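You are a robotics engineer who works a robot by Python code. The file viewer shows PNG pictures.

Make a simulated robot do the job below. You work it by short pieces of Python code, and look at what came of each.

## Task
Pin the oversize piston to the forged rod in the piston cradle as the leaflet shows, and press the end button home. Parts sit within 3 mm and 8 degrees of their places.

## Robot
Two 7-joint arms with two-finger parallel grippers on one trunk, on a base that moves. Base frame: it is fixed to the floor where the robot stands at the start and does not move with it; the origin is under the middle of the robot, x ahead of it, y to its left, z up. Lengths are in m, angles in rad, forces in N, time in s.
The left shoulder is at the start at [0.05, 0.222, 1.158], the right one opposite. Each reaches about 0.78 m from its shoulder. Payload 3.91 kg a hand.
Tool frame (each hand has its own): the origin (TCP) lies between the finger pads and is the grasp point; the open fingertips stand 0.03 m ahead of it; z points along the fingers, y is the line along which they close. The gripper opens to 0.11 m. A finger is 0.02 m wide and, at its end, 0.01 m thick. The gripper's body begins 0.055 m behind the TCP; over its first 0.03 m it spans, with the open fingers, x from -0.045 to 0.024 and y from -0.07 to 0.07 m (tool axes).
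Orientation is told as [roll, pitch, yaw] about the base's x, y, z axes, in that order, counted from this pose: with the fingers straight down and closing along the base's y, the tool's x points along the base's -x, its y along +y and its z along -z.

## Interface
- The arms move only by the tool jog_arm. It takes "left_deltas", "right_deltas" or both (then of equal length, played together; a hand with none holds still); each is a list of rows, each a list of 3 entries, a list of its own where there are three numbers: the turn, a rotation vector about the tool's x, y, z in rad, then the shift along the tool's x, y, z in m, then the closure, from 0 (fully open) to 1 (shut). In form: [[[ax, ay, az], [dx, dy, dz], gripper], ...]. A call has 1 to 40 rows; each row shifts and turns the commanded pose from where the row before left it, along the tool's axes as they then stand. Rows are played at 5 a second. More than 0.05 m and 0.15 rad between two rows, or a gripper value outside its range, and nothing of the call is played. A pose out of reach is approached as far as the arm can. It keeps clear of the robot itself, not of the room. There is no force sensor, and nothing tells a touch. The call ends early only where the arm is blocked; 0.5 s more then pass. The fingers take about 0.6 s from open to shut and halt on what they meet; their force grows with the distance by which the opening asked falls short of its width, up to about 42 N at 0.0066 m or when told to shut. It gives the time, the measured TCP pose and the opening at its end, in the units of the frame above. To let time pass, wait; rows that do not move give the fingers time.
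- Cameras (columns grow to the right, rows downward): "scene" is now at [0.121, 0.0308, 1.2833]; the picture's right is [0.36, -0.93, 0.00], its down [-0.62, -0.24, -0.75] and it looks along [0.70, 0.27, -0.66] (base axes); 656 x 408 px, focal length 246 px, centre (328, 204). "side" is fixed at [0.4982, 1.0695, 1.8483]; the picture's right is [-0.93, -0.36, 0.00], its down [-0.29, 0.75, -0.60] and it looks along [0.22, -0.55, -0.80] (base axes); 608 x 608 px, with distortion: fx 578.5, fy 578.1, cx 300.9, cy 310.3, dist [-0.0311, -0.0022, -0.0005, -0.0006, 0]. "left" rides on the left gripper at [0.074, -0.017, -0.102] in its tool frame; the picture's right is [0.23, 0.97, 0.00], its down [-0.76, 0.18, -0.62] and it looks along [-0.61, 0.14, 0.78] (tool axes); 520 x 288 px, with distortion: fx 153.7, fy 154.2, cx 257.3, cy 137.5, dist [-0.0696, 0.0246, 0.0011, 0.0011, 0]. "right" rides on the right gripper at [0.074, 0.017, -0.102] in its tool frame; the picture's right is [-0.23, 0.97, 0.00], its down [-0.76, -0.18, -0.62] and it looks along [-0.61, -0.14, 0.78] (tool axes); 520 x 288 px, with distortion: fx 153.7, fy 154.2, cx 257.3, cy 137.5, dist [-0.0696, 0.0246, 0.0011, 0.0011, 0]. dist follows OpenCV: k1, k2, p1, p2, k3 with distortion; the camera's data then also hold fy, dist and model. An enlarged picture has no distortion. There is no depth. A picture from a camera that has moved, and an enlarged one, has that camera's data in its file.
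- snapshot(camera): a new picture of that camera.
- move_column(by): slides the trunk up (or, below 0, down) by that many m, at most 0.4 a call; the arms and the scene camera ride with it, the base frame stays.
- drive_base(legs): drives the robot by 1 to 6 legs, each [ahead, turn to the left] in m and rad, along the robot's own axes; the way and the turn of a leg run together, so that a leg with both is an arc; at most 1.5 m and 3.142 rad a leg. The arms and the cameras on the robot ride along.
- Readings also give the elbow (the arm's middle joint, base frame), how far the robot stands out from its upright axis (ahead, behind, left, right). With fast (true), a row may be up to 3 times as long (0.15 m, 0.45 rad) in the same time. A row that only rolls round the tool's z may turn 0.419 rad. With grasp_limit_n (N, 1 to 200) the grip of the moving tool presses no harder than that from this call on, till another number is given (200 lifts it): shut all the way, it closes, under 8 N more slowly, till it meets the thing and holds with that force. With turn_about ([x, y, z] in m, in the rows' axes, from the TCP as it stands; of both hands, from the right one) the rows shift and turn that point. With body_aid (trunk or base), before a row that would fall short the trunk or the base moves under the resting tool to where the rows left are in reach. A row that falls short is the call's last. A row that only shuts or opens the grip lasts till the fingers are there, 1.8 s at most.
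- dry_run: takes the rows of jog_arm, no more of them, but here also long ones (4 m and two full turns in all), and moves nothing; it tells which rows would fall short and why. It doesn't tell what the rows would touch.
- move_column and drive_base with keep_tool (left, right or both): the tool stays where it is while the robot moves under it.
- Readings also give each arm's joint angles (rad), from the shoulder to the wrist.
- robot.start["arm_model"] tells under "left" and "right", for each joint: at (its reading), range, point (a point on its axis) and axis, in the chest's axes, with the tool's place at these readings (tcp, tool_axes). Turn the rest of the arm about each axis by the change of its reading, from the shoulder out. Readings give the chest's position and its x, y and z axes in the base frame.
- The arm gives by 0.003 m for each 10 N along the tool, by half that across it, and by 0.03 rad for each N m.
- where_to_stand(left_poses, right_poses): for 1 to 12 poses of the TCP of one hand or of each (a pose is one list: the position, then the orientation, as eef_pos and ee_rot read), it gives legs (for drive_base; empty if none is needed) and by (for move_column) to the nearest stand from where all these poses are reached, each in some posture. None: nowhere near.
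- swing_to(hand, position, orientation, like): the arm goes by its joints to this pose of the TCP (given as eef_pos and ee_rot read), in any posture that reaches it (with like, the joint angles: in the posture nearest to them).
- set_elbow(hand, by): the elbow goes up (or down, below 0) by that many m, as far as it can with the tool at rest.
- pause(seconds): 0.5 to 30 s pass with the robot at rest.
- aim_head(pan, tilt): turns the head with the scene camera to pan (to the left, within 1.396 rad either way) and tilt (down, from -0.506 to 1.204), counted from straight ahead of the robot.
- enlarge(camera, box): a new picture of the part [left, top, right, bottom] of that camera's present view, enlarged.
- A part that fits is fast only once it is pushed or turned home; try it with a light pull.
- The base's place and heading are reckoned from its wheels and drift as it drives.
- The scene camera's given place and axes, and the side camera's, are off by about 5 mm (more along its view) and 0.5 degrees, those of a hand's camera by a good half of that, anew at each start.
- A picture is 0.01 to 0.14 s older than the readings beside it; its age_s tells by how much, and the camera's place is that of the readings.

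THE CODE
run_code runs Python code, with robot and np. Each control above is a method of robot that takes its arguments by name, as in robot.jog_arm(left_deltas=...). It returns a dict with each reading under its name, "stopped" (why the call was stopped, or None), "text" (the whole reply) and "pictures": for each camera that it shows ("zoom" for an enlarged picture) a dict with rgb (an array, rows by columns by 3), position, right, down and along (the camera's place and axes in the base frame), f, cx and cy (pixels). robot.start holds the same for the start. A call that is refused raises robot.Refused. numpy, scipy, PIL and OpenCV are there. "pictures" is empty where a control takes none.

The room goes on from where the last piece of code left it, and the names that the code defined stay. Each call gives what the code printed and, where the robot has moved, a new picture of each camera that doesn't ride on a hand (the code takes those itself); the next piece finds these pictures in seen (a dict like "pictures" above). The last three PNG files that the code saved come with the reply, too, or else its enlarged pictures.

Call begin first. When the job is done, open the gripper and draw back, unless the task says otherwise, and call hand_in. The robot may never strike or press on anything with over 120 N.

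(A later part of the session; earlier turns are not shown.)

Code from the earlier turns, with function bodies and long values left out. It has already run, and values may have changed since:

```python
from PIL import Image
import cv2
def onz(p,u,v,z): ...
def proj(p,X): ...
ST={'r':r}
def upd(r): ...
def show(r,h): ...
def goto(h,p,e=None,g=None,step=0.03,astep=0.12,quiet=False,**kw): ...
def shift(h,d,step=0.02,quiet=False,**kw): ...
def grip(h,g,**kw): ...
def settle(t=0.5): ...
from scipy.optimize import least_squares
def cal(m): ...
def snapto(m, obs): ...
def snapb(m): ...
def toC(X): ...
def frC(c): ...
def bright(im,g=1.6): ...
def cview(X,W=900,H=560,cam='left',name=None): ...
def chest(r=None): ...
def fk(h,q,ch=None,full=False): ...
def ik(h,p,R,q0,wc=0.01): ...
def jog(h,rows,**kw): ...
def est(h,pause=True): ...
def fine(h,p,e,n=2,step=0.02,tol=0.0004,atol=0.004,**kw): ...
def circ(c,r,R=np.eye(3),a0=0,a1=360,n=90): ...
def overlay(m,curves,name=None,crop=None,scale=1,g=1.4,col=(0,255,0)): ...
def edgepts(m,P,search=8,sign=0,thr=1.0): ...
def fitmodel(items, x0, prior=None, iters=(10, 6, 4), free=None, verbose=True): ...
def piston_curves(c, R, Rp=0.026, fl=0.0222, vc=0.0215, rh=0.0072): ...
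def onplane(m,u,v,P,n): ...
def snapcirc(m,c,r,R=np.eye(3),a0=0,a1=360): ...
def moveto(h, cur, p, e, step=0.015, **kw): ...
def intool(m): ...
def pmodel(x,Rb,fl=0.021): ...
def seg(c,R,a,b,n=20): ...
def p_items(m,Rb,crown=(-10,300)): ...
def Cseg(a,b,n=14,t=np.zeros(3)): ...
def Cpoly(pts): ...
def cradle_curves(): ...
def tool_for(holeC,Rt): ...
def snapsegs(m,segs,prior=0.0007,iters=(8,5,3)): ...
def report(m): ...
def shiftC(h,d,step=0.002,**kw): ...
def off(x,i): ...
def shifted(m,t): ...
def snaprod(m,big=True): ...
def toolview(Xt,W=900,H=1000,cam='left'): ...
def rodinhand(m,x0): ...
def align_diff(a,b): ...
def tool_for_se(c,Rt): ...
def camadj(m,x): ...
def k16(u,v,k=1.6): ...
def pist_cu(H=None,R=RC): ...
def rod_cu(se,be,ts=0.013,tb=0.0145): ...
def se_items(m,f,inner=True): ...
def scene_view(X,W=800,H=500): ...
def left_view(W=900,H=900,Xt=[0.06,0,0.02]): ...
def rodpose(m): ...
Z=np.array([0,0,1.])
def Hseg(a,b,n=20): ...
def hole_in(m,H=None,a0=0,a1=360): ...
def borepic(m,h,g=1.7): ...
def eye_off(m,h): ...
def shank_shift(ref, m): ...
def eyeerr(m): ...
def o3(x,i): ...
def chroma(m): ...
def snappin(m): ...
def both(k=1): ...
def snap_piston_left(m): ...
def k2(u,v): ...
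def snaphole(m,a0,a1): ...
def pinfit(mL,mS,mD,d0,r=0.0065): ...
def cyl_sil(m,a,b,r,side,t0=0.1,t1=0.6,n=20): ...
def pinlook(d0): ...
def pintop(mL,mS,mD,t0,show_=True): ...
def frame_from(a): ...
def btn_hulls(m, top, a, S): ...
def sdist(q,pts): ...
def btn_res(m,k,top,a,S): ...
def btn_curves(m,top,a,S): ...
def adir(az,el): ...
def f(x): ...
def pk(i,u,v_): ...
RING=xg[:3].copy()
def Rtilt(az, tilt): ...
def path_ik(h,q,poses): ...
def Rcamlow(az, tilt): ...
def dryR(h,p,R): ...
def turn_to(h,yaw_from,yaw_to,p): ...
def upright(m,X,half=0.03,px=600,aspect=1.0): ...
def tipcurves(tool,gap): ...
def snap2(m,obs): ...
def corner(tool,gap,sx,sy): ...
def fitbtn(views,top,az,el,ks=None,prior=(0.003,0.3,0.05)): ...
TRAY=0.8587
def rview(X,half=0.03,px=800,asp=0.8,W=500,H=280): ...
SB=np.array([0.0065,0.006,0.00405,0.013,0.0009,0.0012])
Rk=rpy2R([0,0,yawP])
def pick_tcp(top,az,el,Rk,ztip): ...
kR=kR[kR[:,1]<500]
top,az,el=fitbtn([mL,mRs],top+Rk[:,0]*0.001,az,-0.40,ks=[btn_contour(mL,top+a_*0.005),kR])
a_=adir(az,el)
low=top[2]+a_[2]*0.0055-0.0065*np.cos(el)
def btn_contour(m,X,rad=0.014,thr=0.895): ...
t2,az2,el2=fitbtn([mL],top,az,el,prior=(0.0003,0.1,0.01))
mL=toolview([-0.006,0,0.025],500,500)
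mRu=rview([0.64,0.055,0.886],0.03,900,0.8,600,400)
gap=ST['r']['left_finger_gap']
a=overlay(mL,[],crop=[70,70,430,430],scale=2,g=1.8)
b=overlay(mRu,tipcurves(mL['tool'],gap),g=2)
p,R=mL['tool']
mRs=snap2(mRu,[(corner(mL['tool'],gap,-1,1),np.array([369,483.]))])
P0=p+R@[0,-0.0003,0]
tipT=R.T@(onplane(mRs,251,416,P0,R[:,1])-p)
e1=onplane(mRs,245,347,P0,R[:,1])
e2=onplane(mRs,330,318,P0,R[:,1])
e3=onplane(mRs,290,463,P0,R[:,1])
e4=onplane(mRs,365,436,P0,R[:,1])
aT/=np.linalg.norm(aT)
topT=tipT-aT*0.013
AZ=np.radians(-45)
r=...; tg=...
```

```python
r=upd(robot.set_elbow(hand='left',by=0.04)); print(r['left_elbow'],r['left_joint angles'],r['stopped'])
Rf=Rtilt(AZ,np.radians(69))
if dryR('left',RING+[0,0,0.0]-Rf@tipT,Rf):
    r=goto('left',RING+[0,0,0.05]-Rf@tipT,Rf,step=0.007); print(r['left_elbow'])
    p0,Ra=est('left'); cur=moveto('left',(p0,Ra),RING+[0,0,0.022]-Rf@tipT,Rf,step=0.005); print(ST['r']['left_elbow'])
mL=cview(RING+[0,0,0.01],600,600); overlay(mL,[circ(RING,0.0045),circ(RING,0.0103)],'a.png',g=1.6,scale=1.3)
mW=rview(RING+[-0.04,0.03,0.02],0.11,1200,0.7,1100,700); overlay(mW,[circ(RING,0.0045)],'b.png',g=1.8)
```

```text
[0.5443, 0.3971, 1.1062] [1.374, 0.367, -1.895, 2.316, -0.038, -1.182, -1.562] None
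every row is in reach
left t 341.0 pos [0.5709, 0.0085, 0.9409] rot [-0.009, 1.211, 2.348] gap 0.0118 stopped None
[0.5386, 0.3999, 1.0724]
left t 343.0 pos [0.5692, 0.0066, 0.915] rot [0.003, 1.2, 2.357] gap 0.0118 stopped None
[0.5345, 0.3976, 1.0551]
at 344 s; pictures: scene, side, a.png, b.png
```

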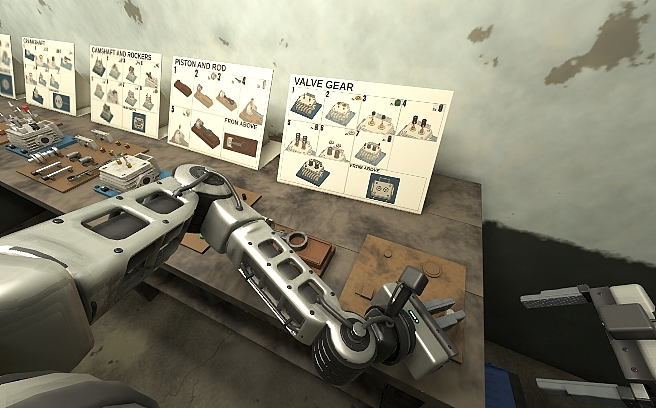

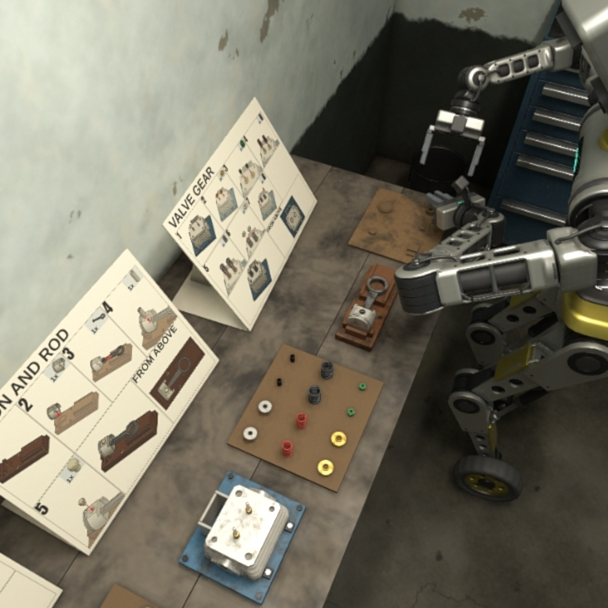

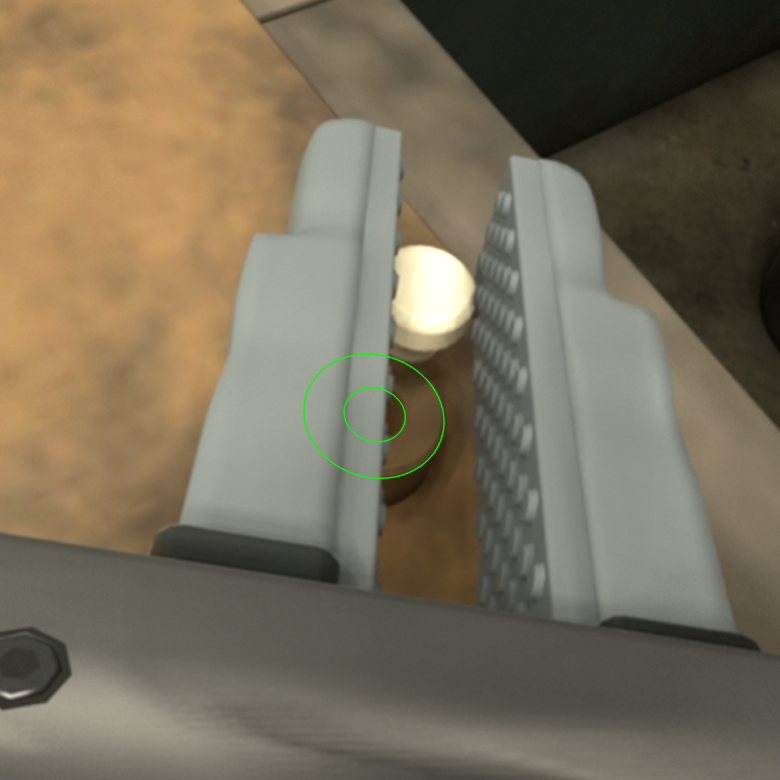

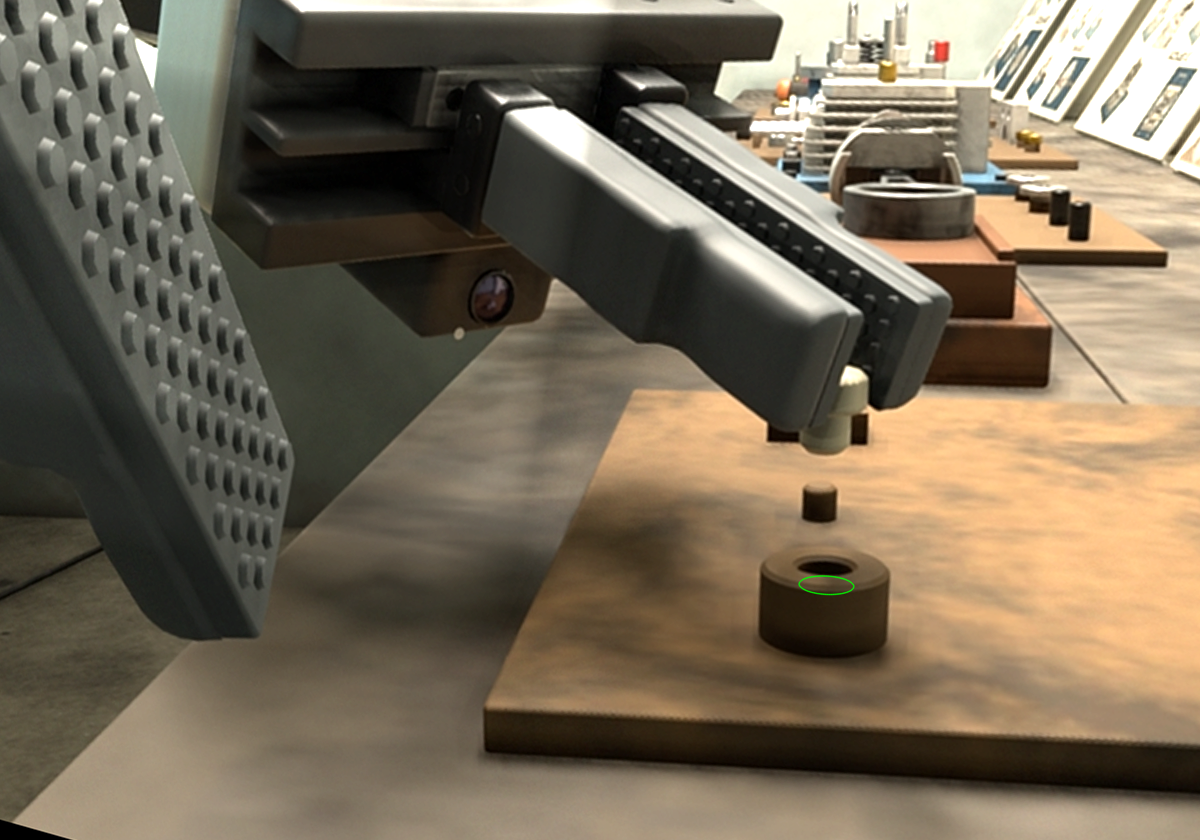

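```python
RING=np.array([0.5830,-0.0063,0.8706])
p,R=mL['tool']; print('tip-ring',(p+R@tipT-RING)*1000)
shift('left',[0,0,-0.013],step=0.003)
def ringlook():
    mL=cview(RING+[0,0,0.005],400,400); mRu=rview(RING+[0,0,0.006],0.02,800,0.9)
    p,R=mL['tool']; top=p+R@topT; a_=R@aT
    print('tip-ring by readings',np.round((p+R@tipT-RING)*1000,2),'axis',a_)
    a=overlay(mL,[circ(RING,0.0045),circ(RING,0.0103)]+[(c_,(255,0,0)) for c_ in btn_curves(mL,top,a_,SB)],crop=[100,100,300,300],scale=3.6,g=1.6)
    b=overlay(mRu,[circ(RING,0.0045),circ(RING,0.0103)]+[(c_,(255,0,0)) for c_ in btn_curves(mRu,top,a_,SB)],g=2.2)
    Image.fromarray(np.hstack([b,a])).save('a.png')
    Image.fromarray(np.hstack([overlay(mRu,[],g=2.4),overlay(mL,[],crop=[100,100,300,300],scale=3.6,g=2.2)])).save('b.png')
    return mL,mRu
mL,mRu=ringlook()
```

```text
tip-ring [-1.0178 -0.287  18.6878]
left t 345.3 pos [0.5697, 0.0069, 0.9016] rot [0.002, 1.198, 2.357] gap 0.0118 stopped None
tip-ring by readings [0.32 0.01 5.86] axis [-0.0288  0.0276 -0.9992]
at 346 s; pictures: scene, side, a.png, b.png
```

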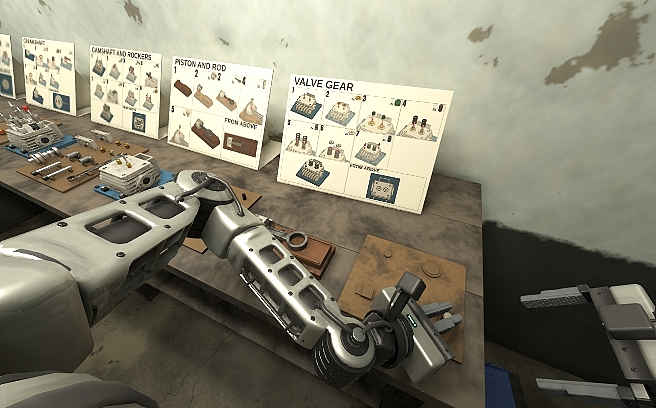

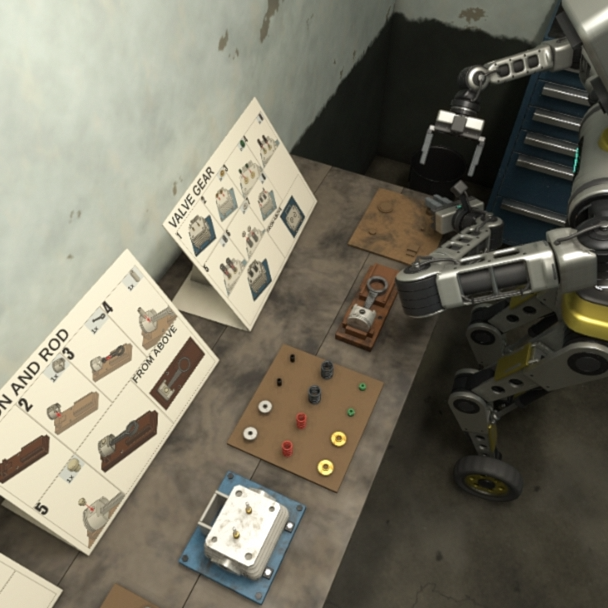

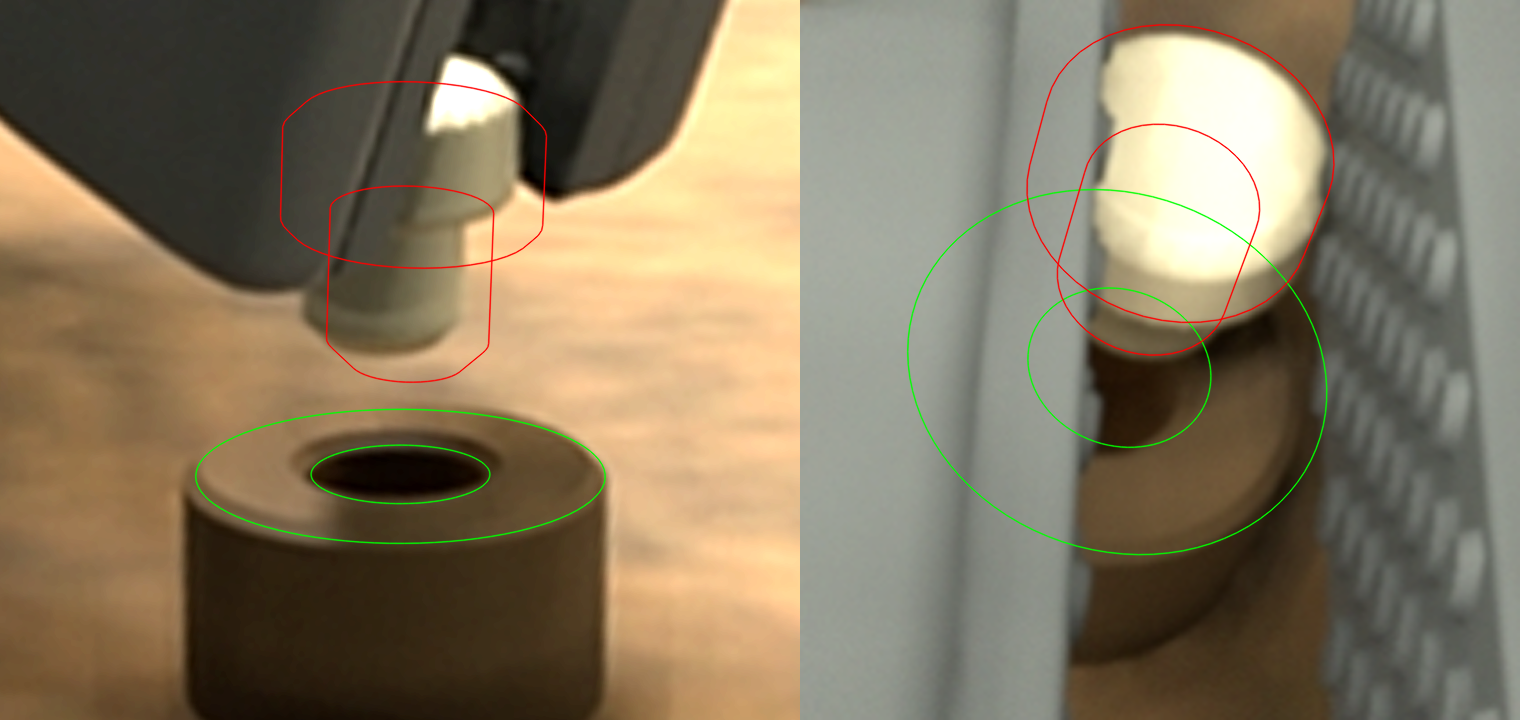

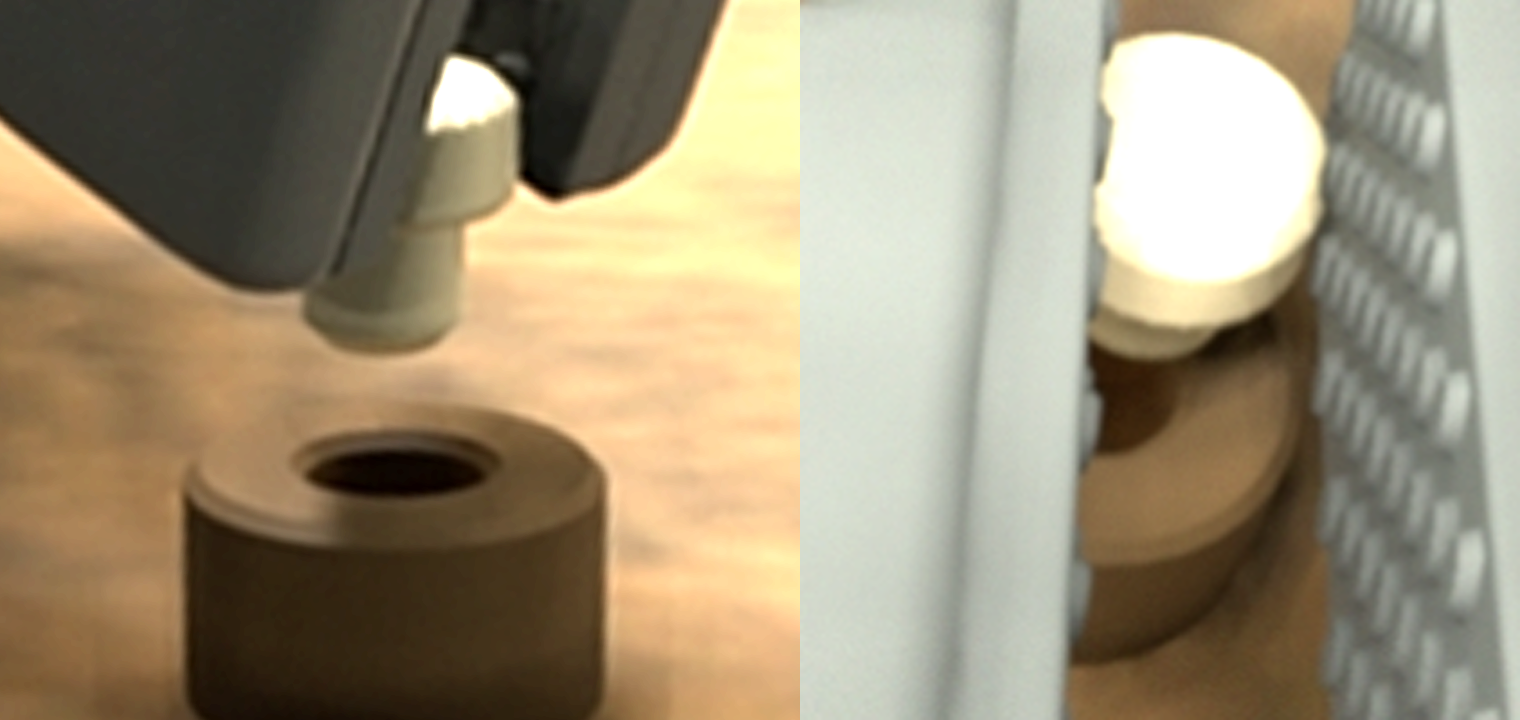

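```python
def ring_offset(mL,mRu,tipR,ringR,showit=True):
    # tipR: pixel of the stem tip's centre, ringR: pixel of the ring top's centre, in the right view
    p,R=mL['tool']; tip=p+R@tipT
    x=fitmodel([(mL,lambda x:circ(RING+x-Z*0.0007,0.0105,np.eye(3),150,250,50)),(mL,lambda x:circ(RING+x-Z*0.012,0.0105,np.eye(3),135,200,40))],dR0,prior=[0.0004]*3,iters=(6,4,2))
    ringL=proj(mL,RING+x)[0]
    def f(y):
        c=RING+y[:3]; o=shifted(mRu,y[3:6])
        return np.r_[(proj(mL,c)[0]-ringL)/0.7,(proj(o,c)[0]-ringR)/2,(proj(o,tip)[0]-tipR)/2,y/0.004]
    s=least_squares(f,np.zeros(6),x_scale=0.001); c=RING+s.x[:3]; print('res',np.round(s.fun[:6],1),'tip - ring mm',np.round((tip-c)*1000,2))
    overlay(mL,[circ(c-Z*0.0007,0.0045),circ(c-Z*0.0007,0.0105),circ(c-Z*0.012,0.0105),(circ(tip,0.003),(255,0,0))],'c.png',crop=[100,100,300,300],scale=3.6,g=2)
    return tip-c
# in-hand refinement from the left view: the button is seen 0.3 mm from the first estimate
p,R=mL['tool']; q_=proj(mL,p+R@tipT)[0]+np.array([-3,6])/3.6
tipT=R.T@(onplane(mL,*q_,p+R@tipT,mL['along'])-p); topT=tipT-aT*0.013; print(tipT)
qq=proj(mL,RING)[0]+np.array([-28,8])/3.6; dR0=onz(mL,*qq,RING[2])-RING
tipR=np.array([382.5,353-0.003*20000*np.sin(np.radians(17))]); print(tipR)
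e=ring_offset(mL,mRu,tipR,np.array([396.5,464.5]))
```

```text
[-0.0174 -0.0004  0.0264]
[382.5    335.4577]
fit [0.7  0.89 0.16] med px 0.26 n 77
res [ 0.5  0.8  0.7 -0.3 -0.7  0.3] tip - ring mm [-0.84  0.01  6.77]
at 346 s; pictures: c.png
```

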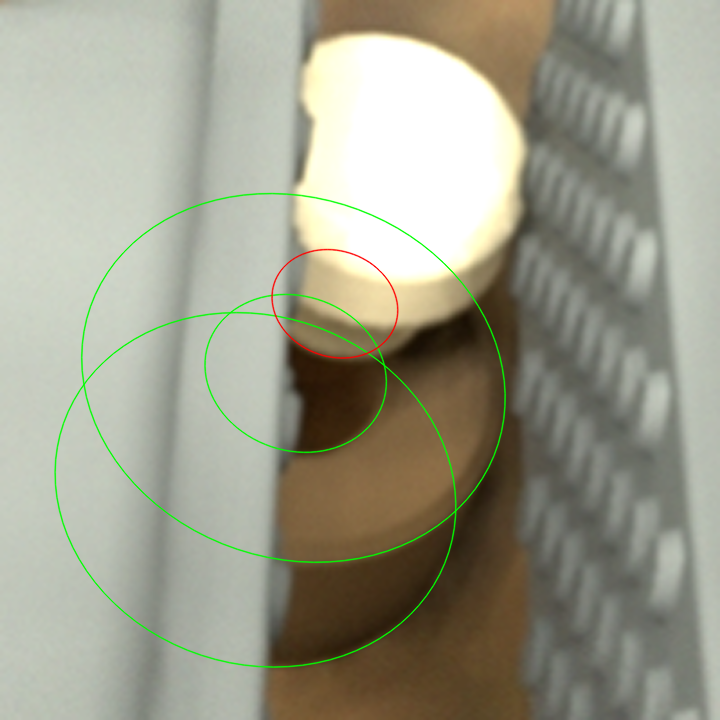

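```python
shift('left',[0.0008,0,-0.0053],step=0.0015)
mL,mRu=ringlook()
```

```text
left t 347.3 pos [0.5688, 0.0073, 0.8977] rot [0.002, 1.2, 2.355] gap 0.0118 stopped None
tip-ring by readings [-0.87  0.64  0.81] axis [-0.0283  0.0266 -0.9992]
at 348 s; pictures: scene, side, a.png, b.png
```

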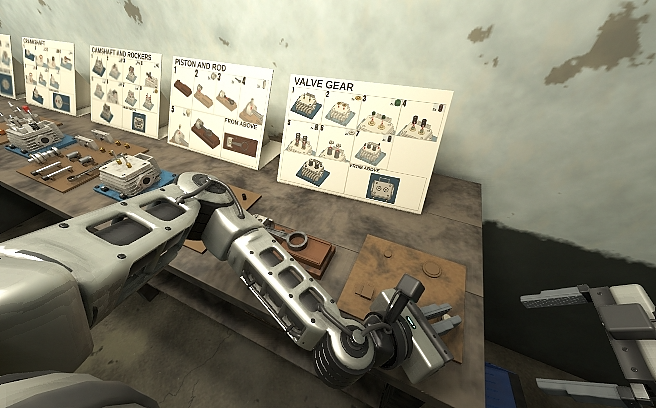

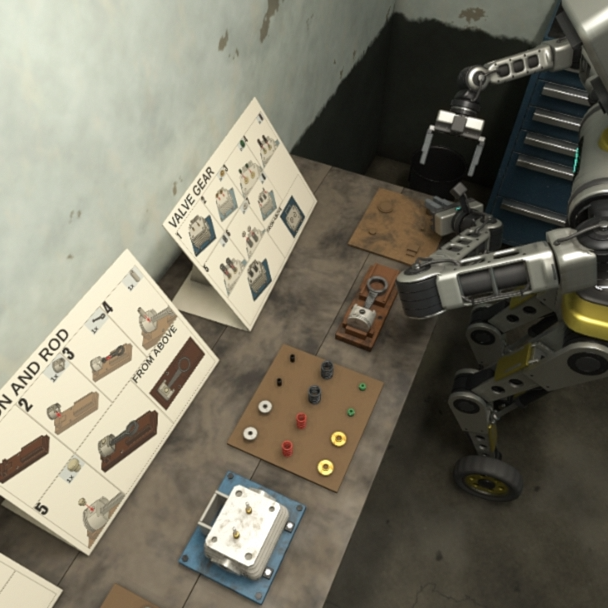

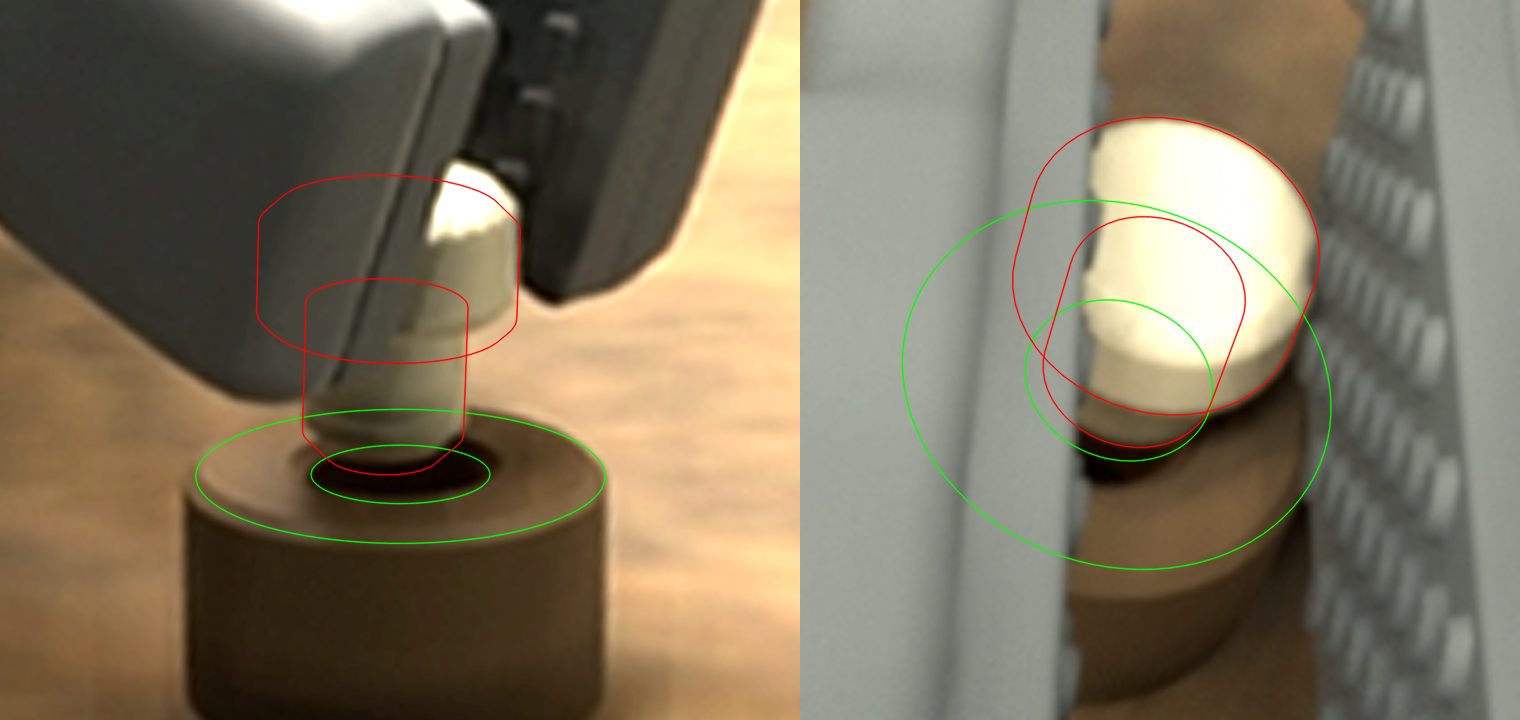

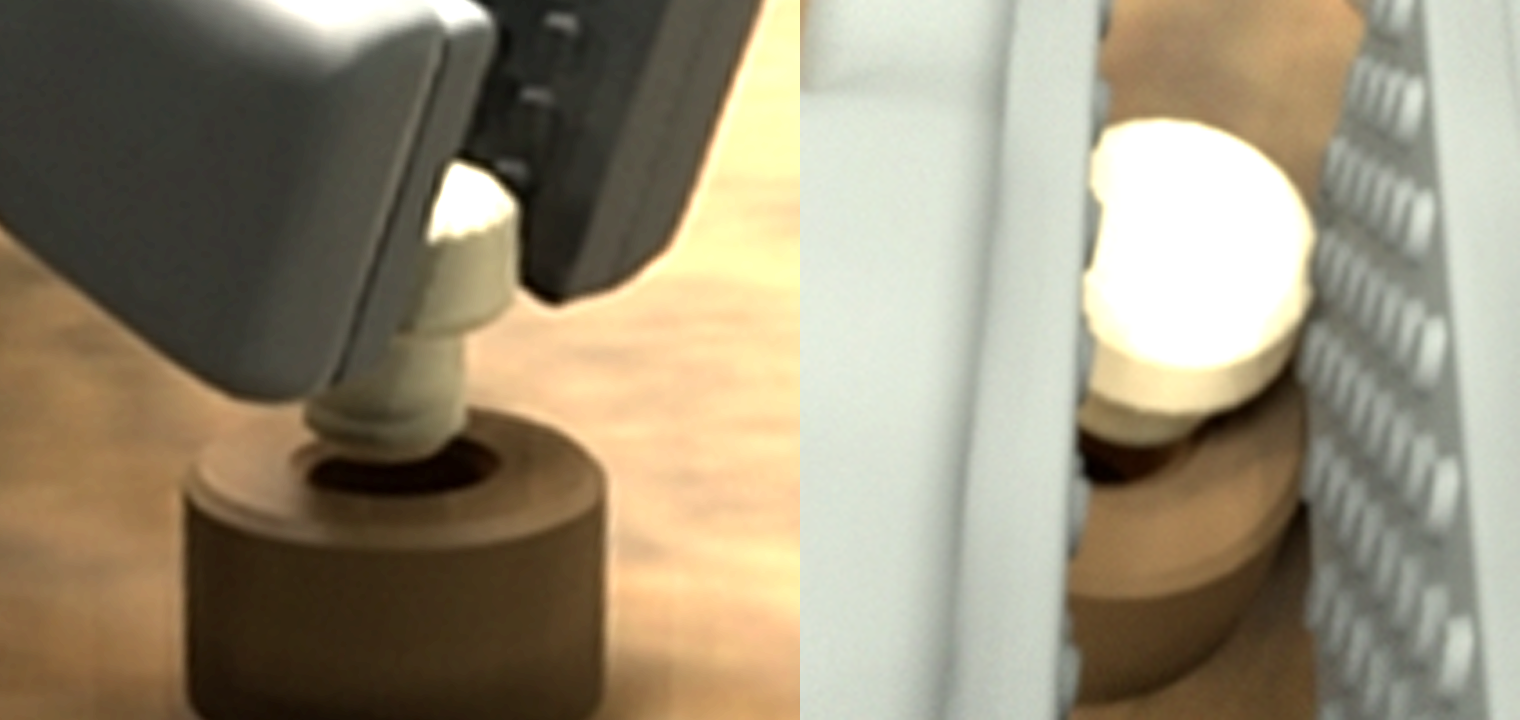

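```python
qq=proj(mL,RING)[0]+np.array([-26,29])/3.6; dR0=onz(mL,*qq,RING[2])-RING
e=ring_offset(mL,mRu,np.array([385.,463-17.5]),np.array([396.5,464.5]))
```

```text
fit [-0.16  1.35 -0.12] med px 0.29 n 86
res [ 0.4  0.5  0.5 -0.2 -0.5  0.2] tip - ring mm [-0.73 -0.58  1.19]
at 348 s; pictures: c.png
```

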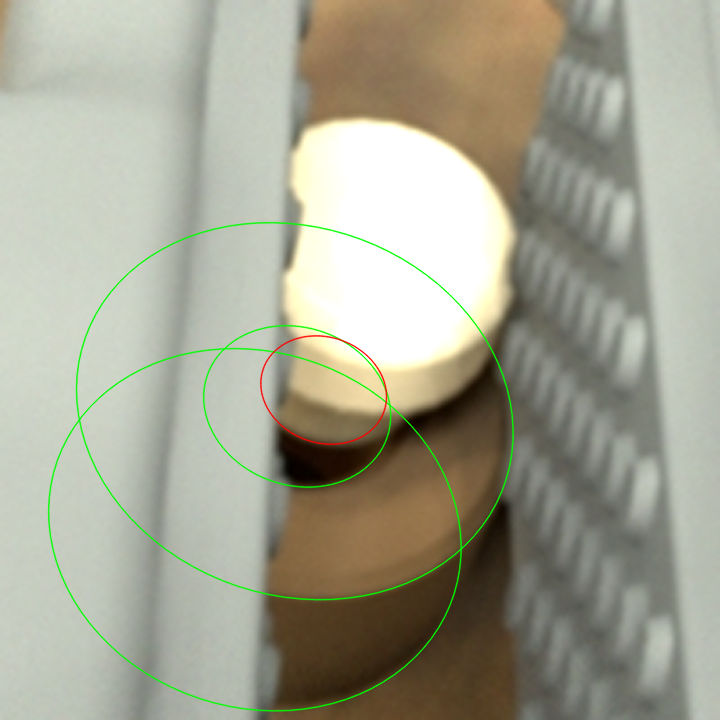

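```python
shift('left',[0.0007,0.0006,-0.0008],step=0.0006)
mL,mRu=ringlook()
```

```text
left t 349.0 pos [0.57, 0.0081, 0.8955] rot [0.002, 1.2, 2.355] gap 0.0118 stopped None
tip-ring by readings [ 0.17  1.11 -0.7 ] axis [-0.0288  0.0267 -0.9992]
at 350 s; pictures: scene, side, a.png, b.png
```

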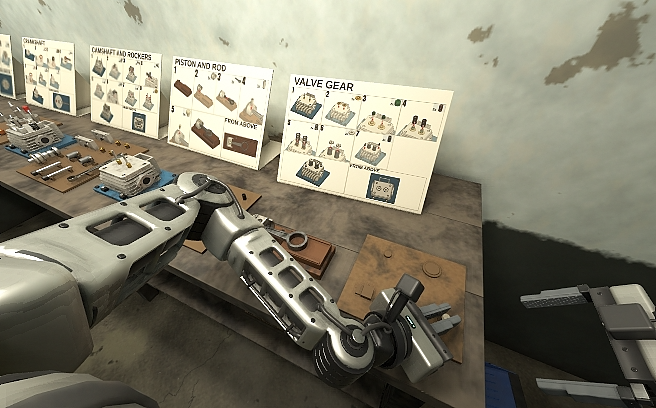

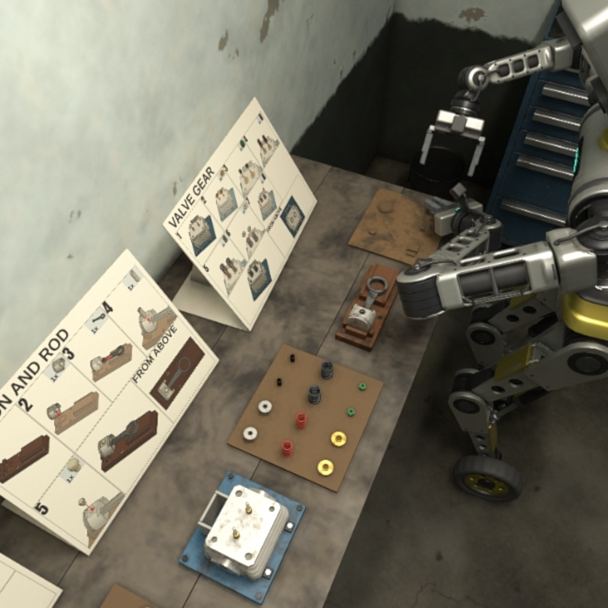

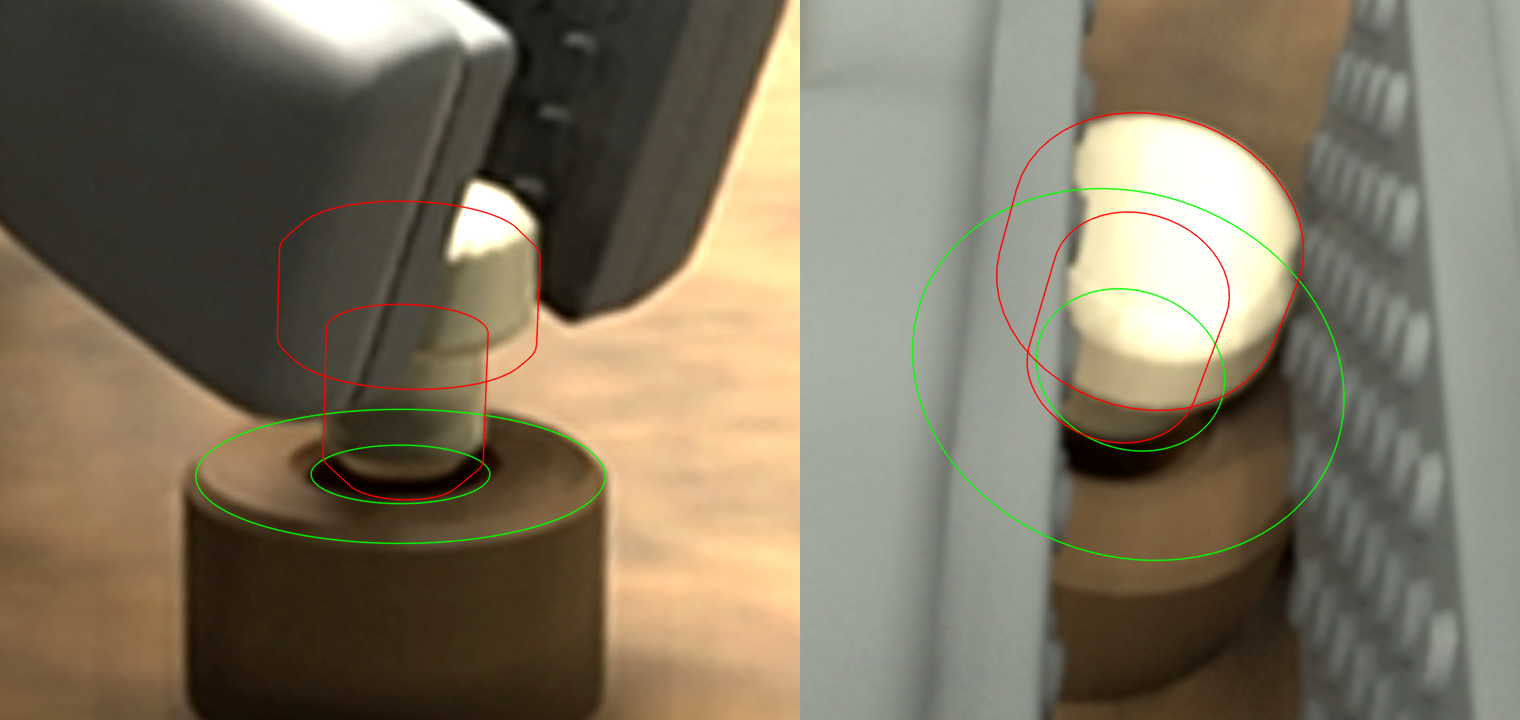

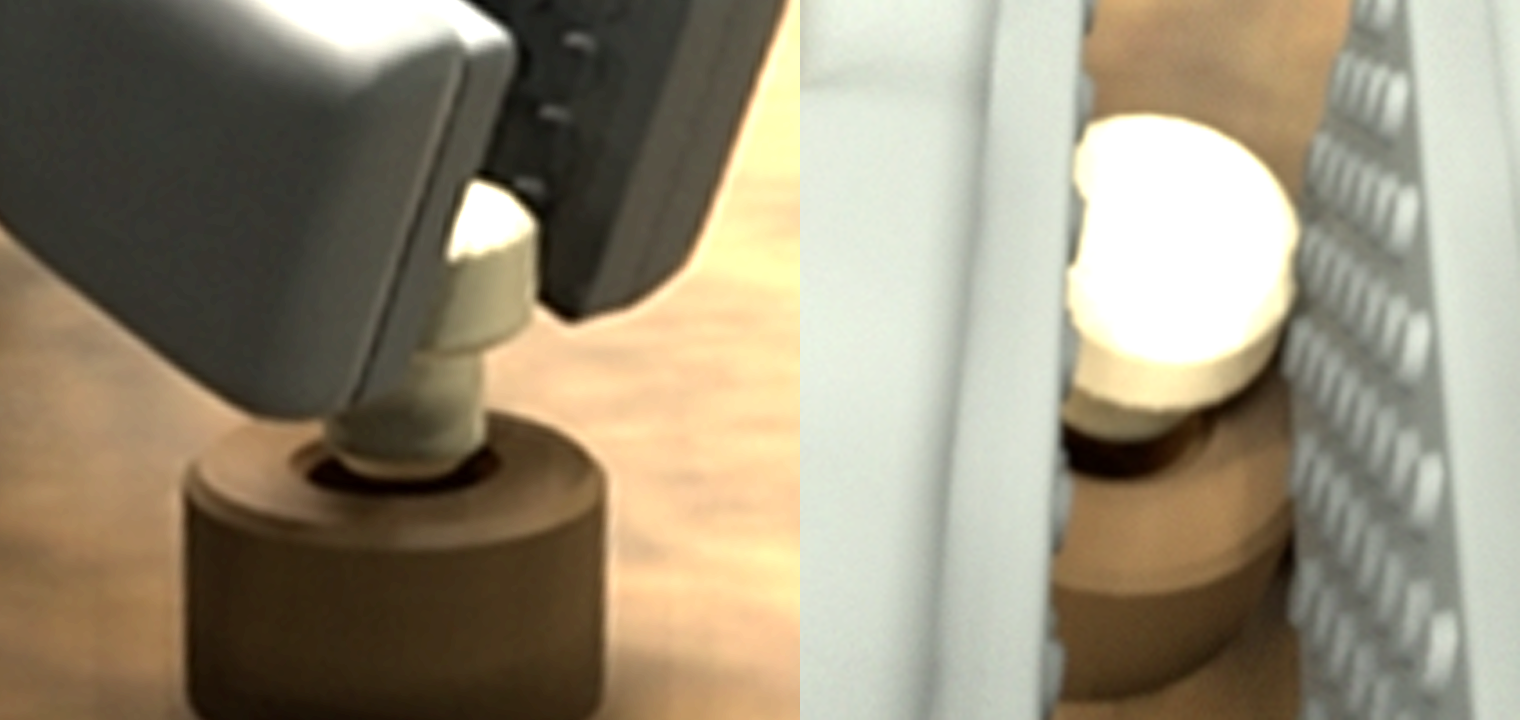

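```python
qq=proj(mL,RING)[0]+np.array([-28,32])/3.6; dR0=onz(mL,*qq,RING[2])-RING
e=ring_offset(mL,mRu,np.array([403.,481-17.5]),np.array([396.5,464.5]))
if np.hypot(*e[:2])<0.0007:
    shift('left',[-0.4*e[0],-0.4*e[1],-e[2]-0.0042],step=0.0008)
    mL,mRu=ringlook()
```

```text
fit [-0.3   1.54 -0.02] med px 0.31 n 83
res [ 0.3  0.4  0.4 -0.1 -0.4  0.1] tip - ring mm [ 0.25 -0.04  0.03]
left t 351.7 pos [0.5699, 0.0072, 0.8922] rot [0.002, 1.2, 2.357] gap 0.0118 stopped None
tip-ring by readings [-0.42  0.4  -3.87] axis [-0.0276  0.0275 -0.9992]
at 353 s; pictures: scene, side, c.png, a.png, b.png
```

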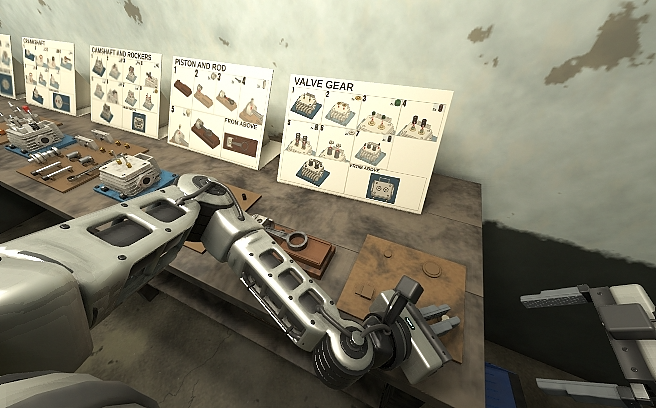

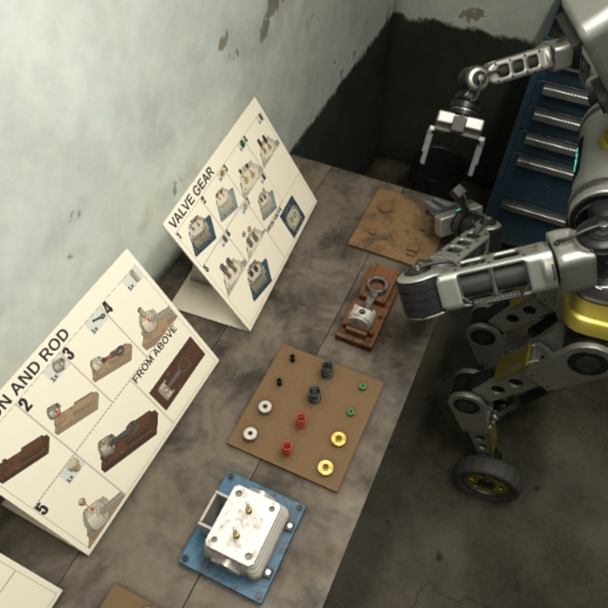

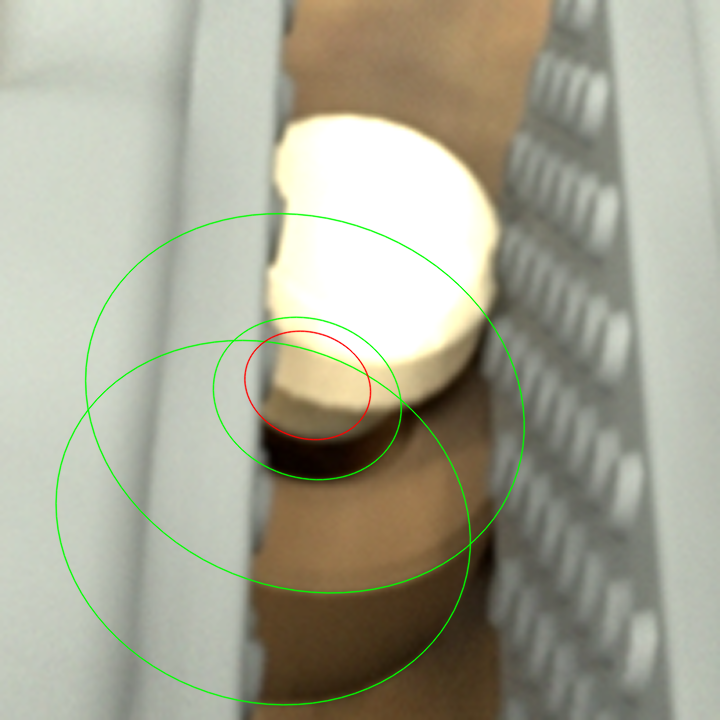

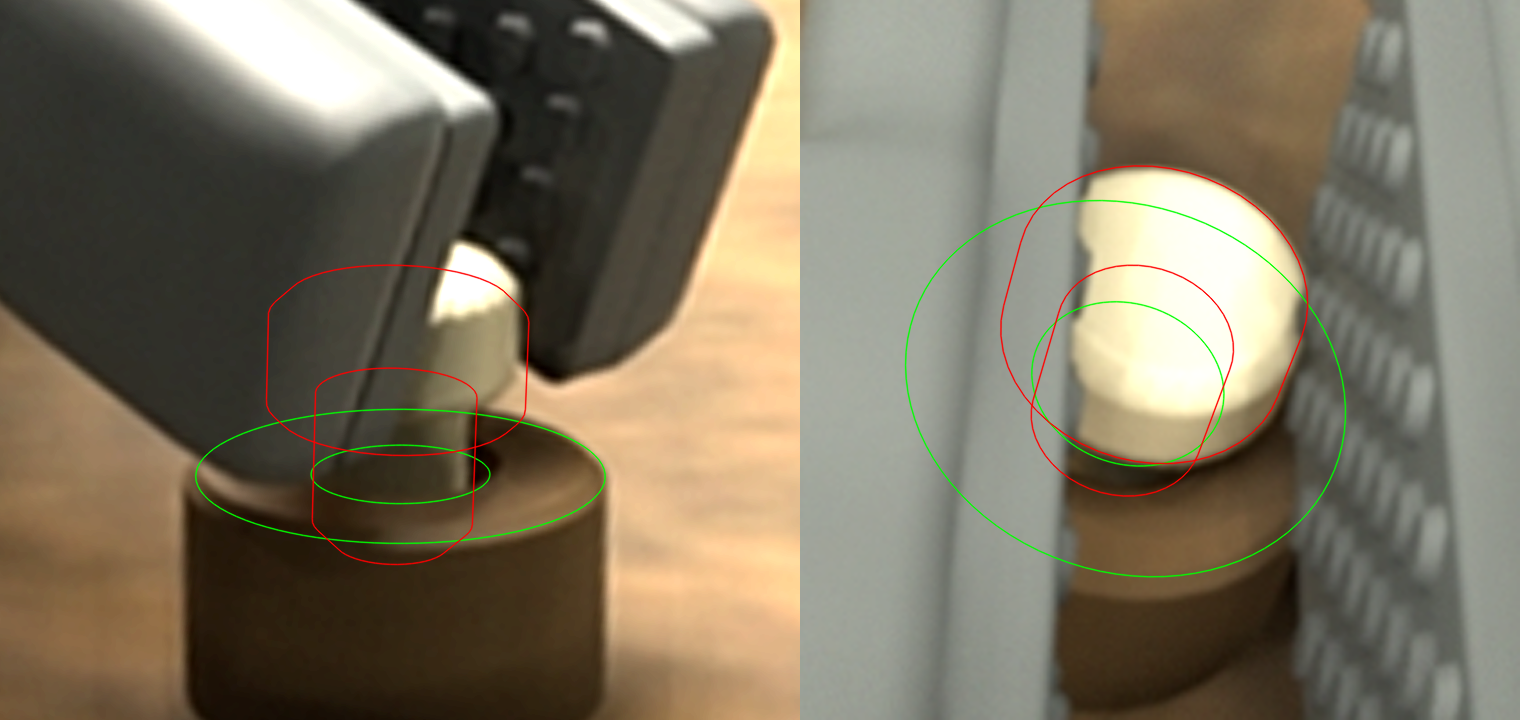

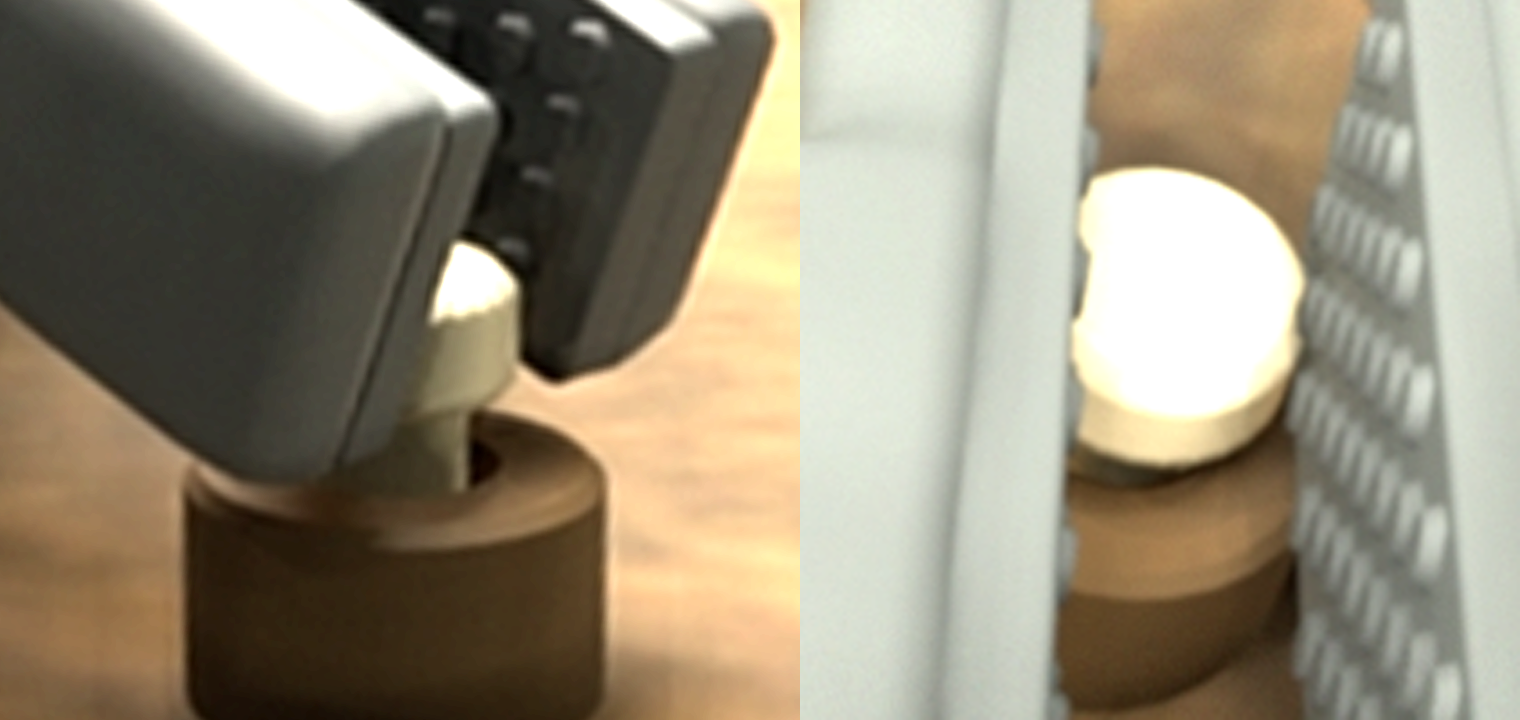

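```python
shift('left',[0.0003,0,-0.0011],step=0.0007); settle()
v1=rview(RING+[0,0,0.006],0.02,520,0.9)
grip('left',0.80); settle(0.8)
v2=rview(RING+[0,0,0.006],0.02,520,0.9)
shift('left',[0,0,0.025],step=0.004); settle(0.5)
v3=rview(RING+[0,0,0.006],0.02,520,0.9)
Image.fromarray(np.hstack([overlay(v,[],g=2.2) for v in (v1,v2,v3)])).save('a.png')
```

```text
left t 353.2 pos [0.5711, 0.0069, 0.8912] rot [0.002, 1.2, 2.357] gap 0.0118 stopped None
left t 354.5 pos [0.5711, 0.0069, 0.8911] rot [0.002, 1.2, 2.357] gap 0.0225 stopped None
left t 357.7 pos [0.5697, 0.0064, 0.9166] rot [0.002, 1.2, 2.355] gap 0.0225 stopped None
at 359 s; pictures: scene, side, a.png
```

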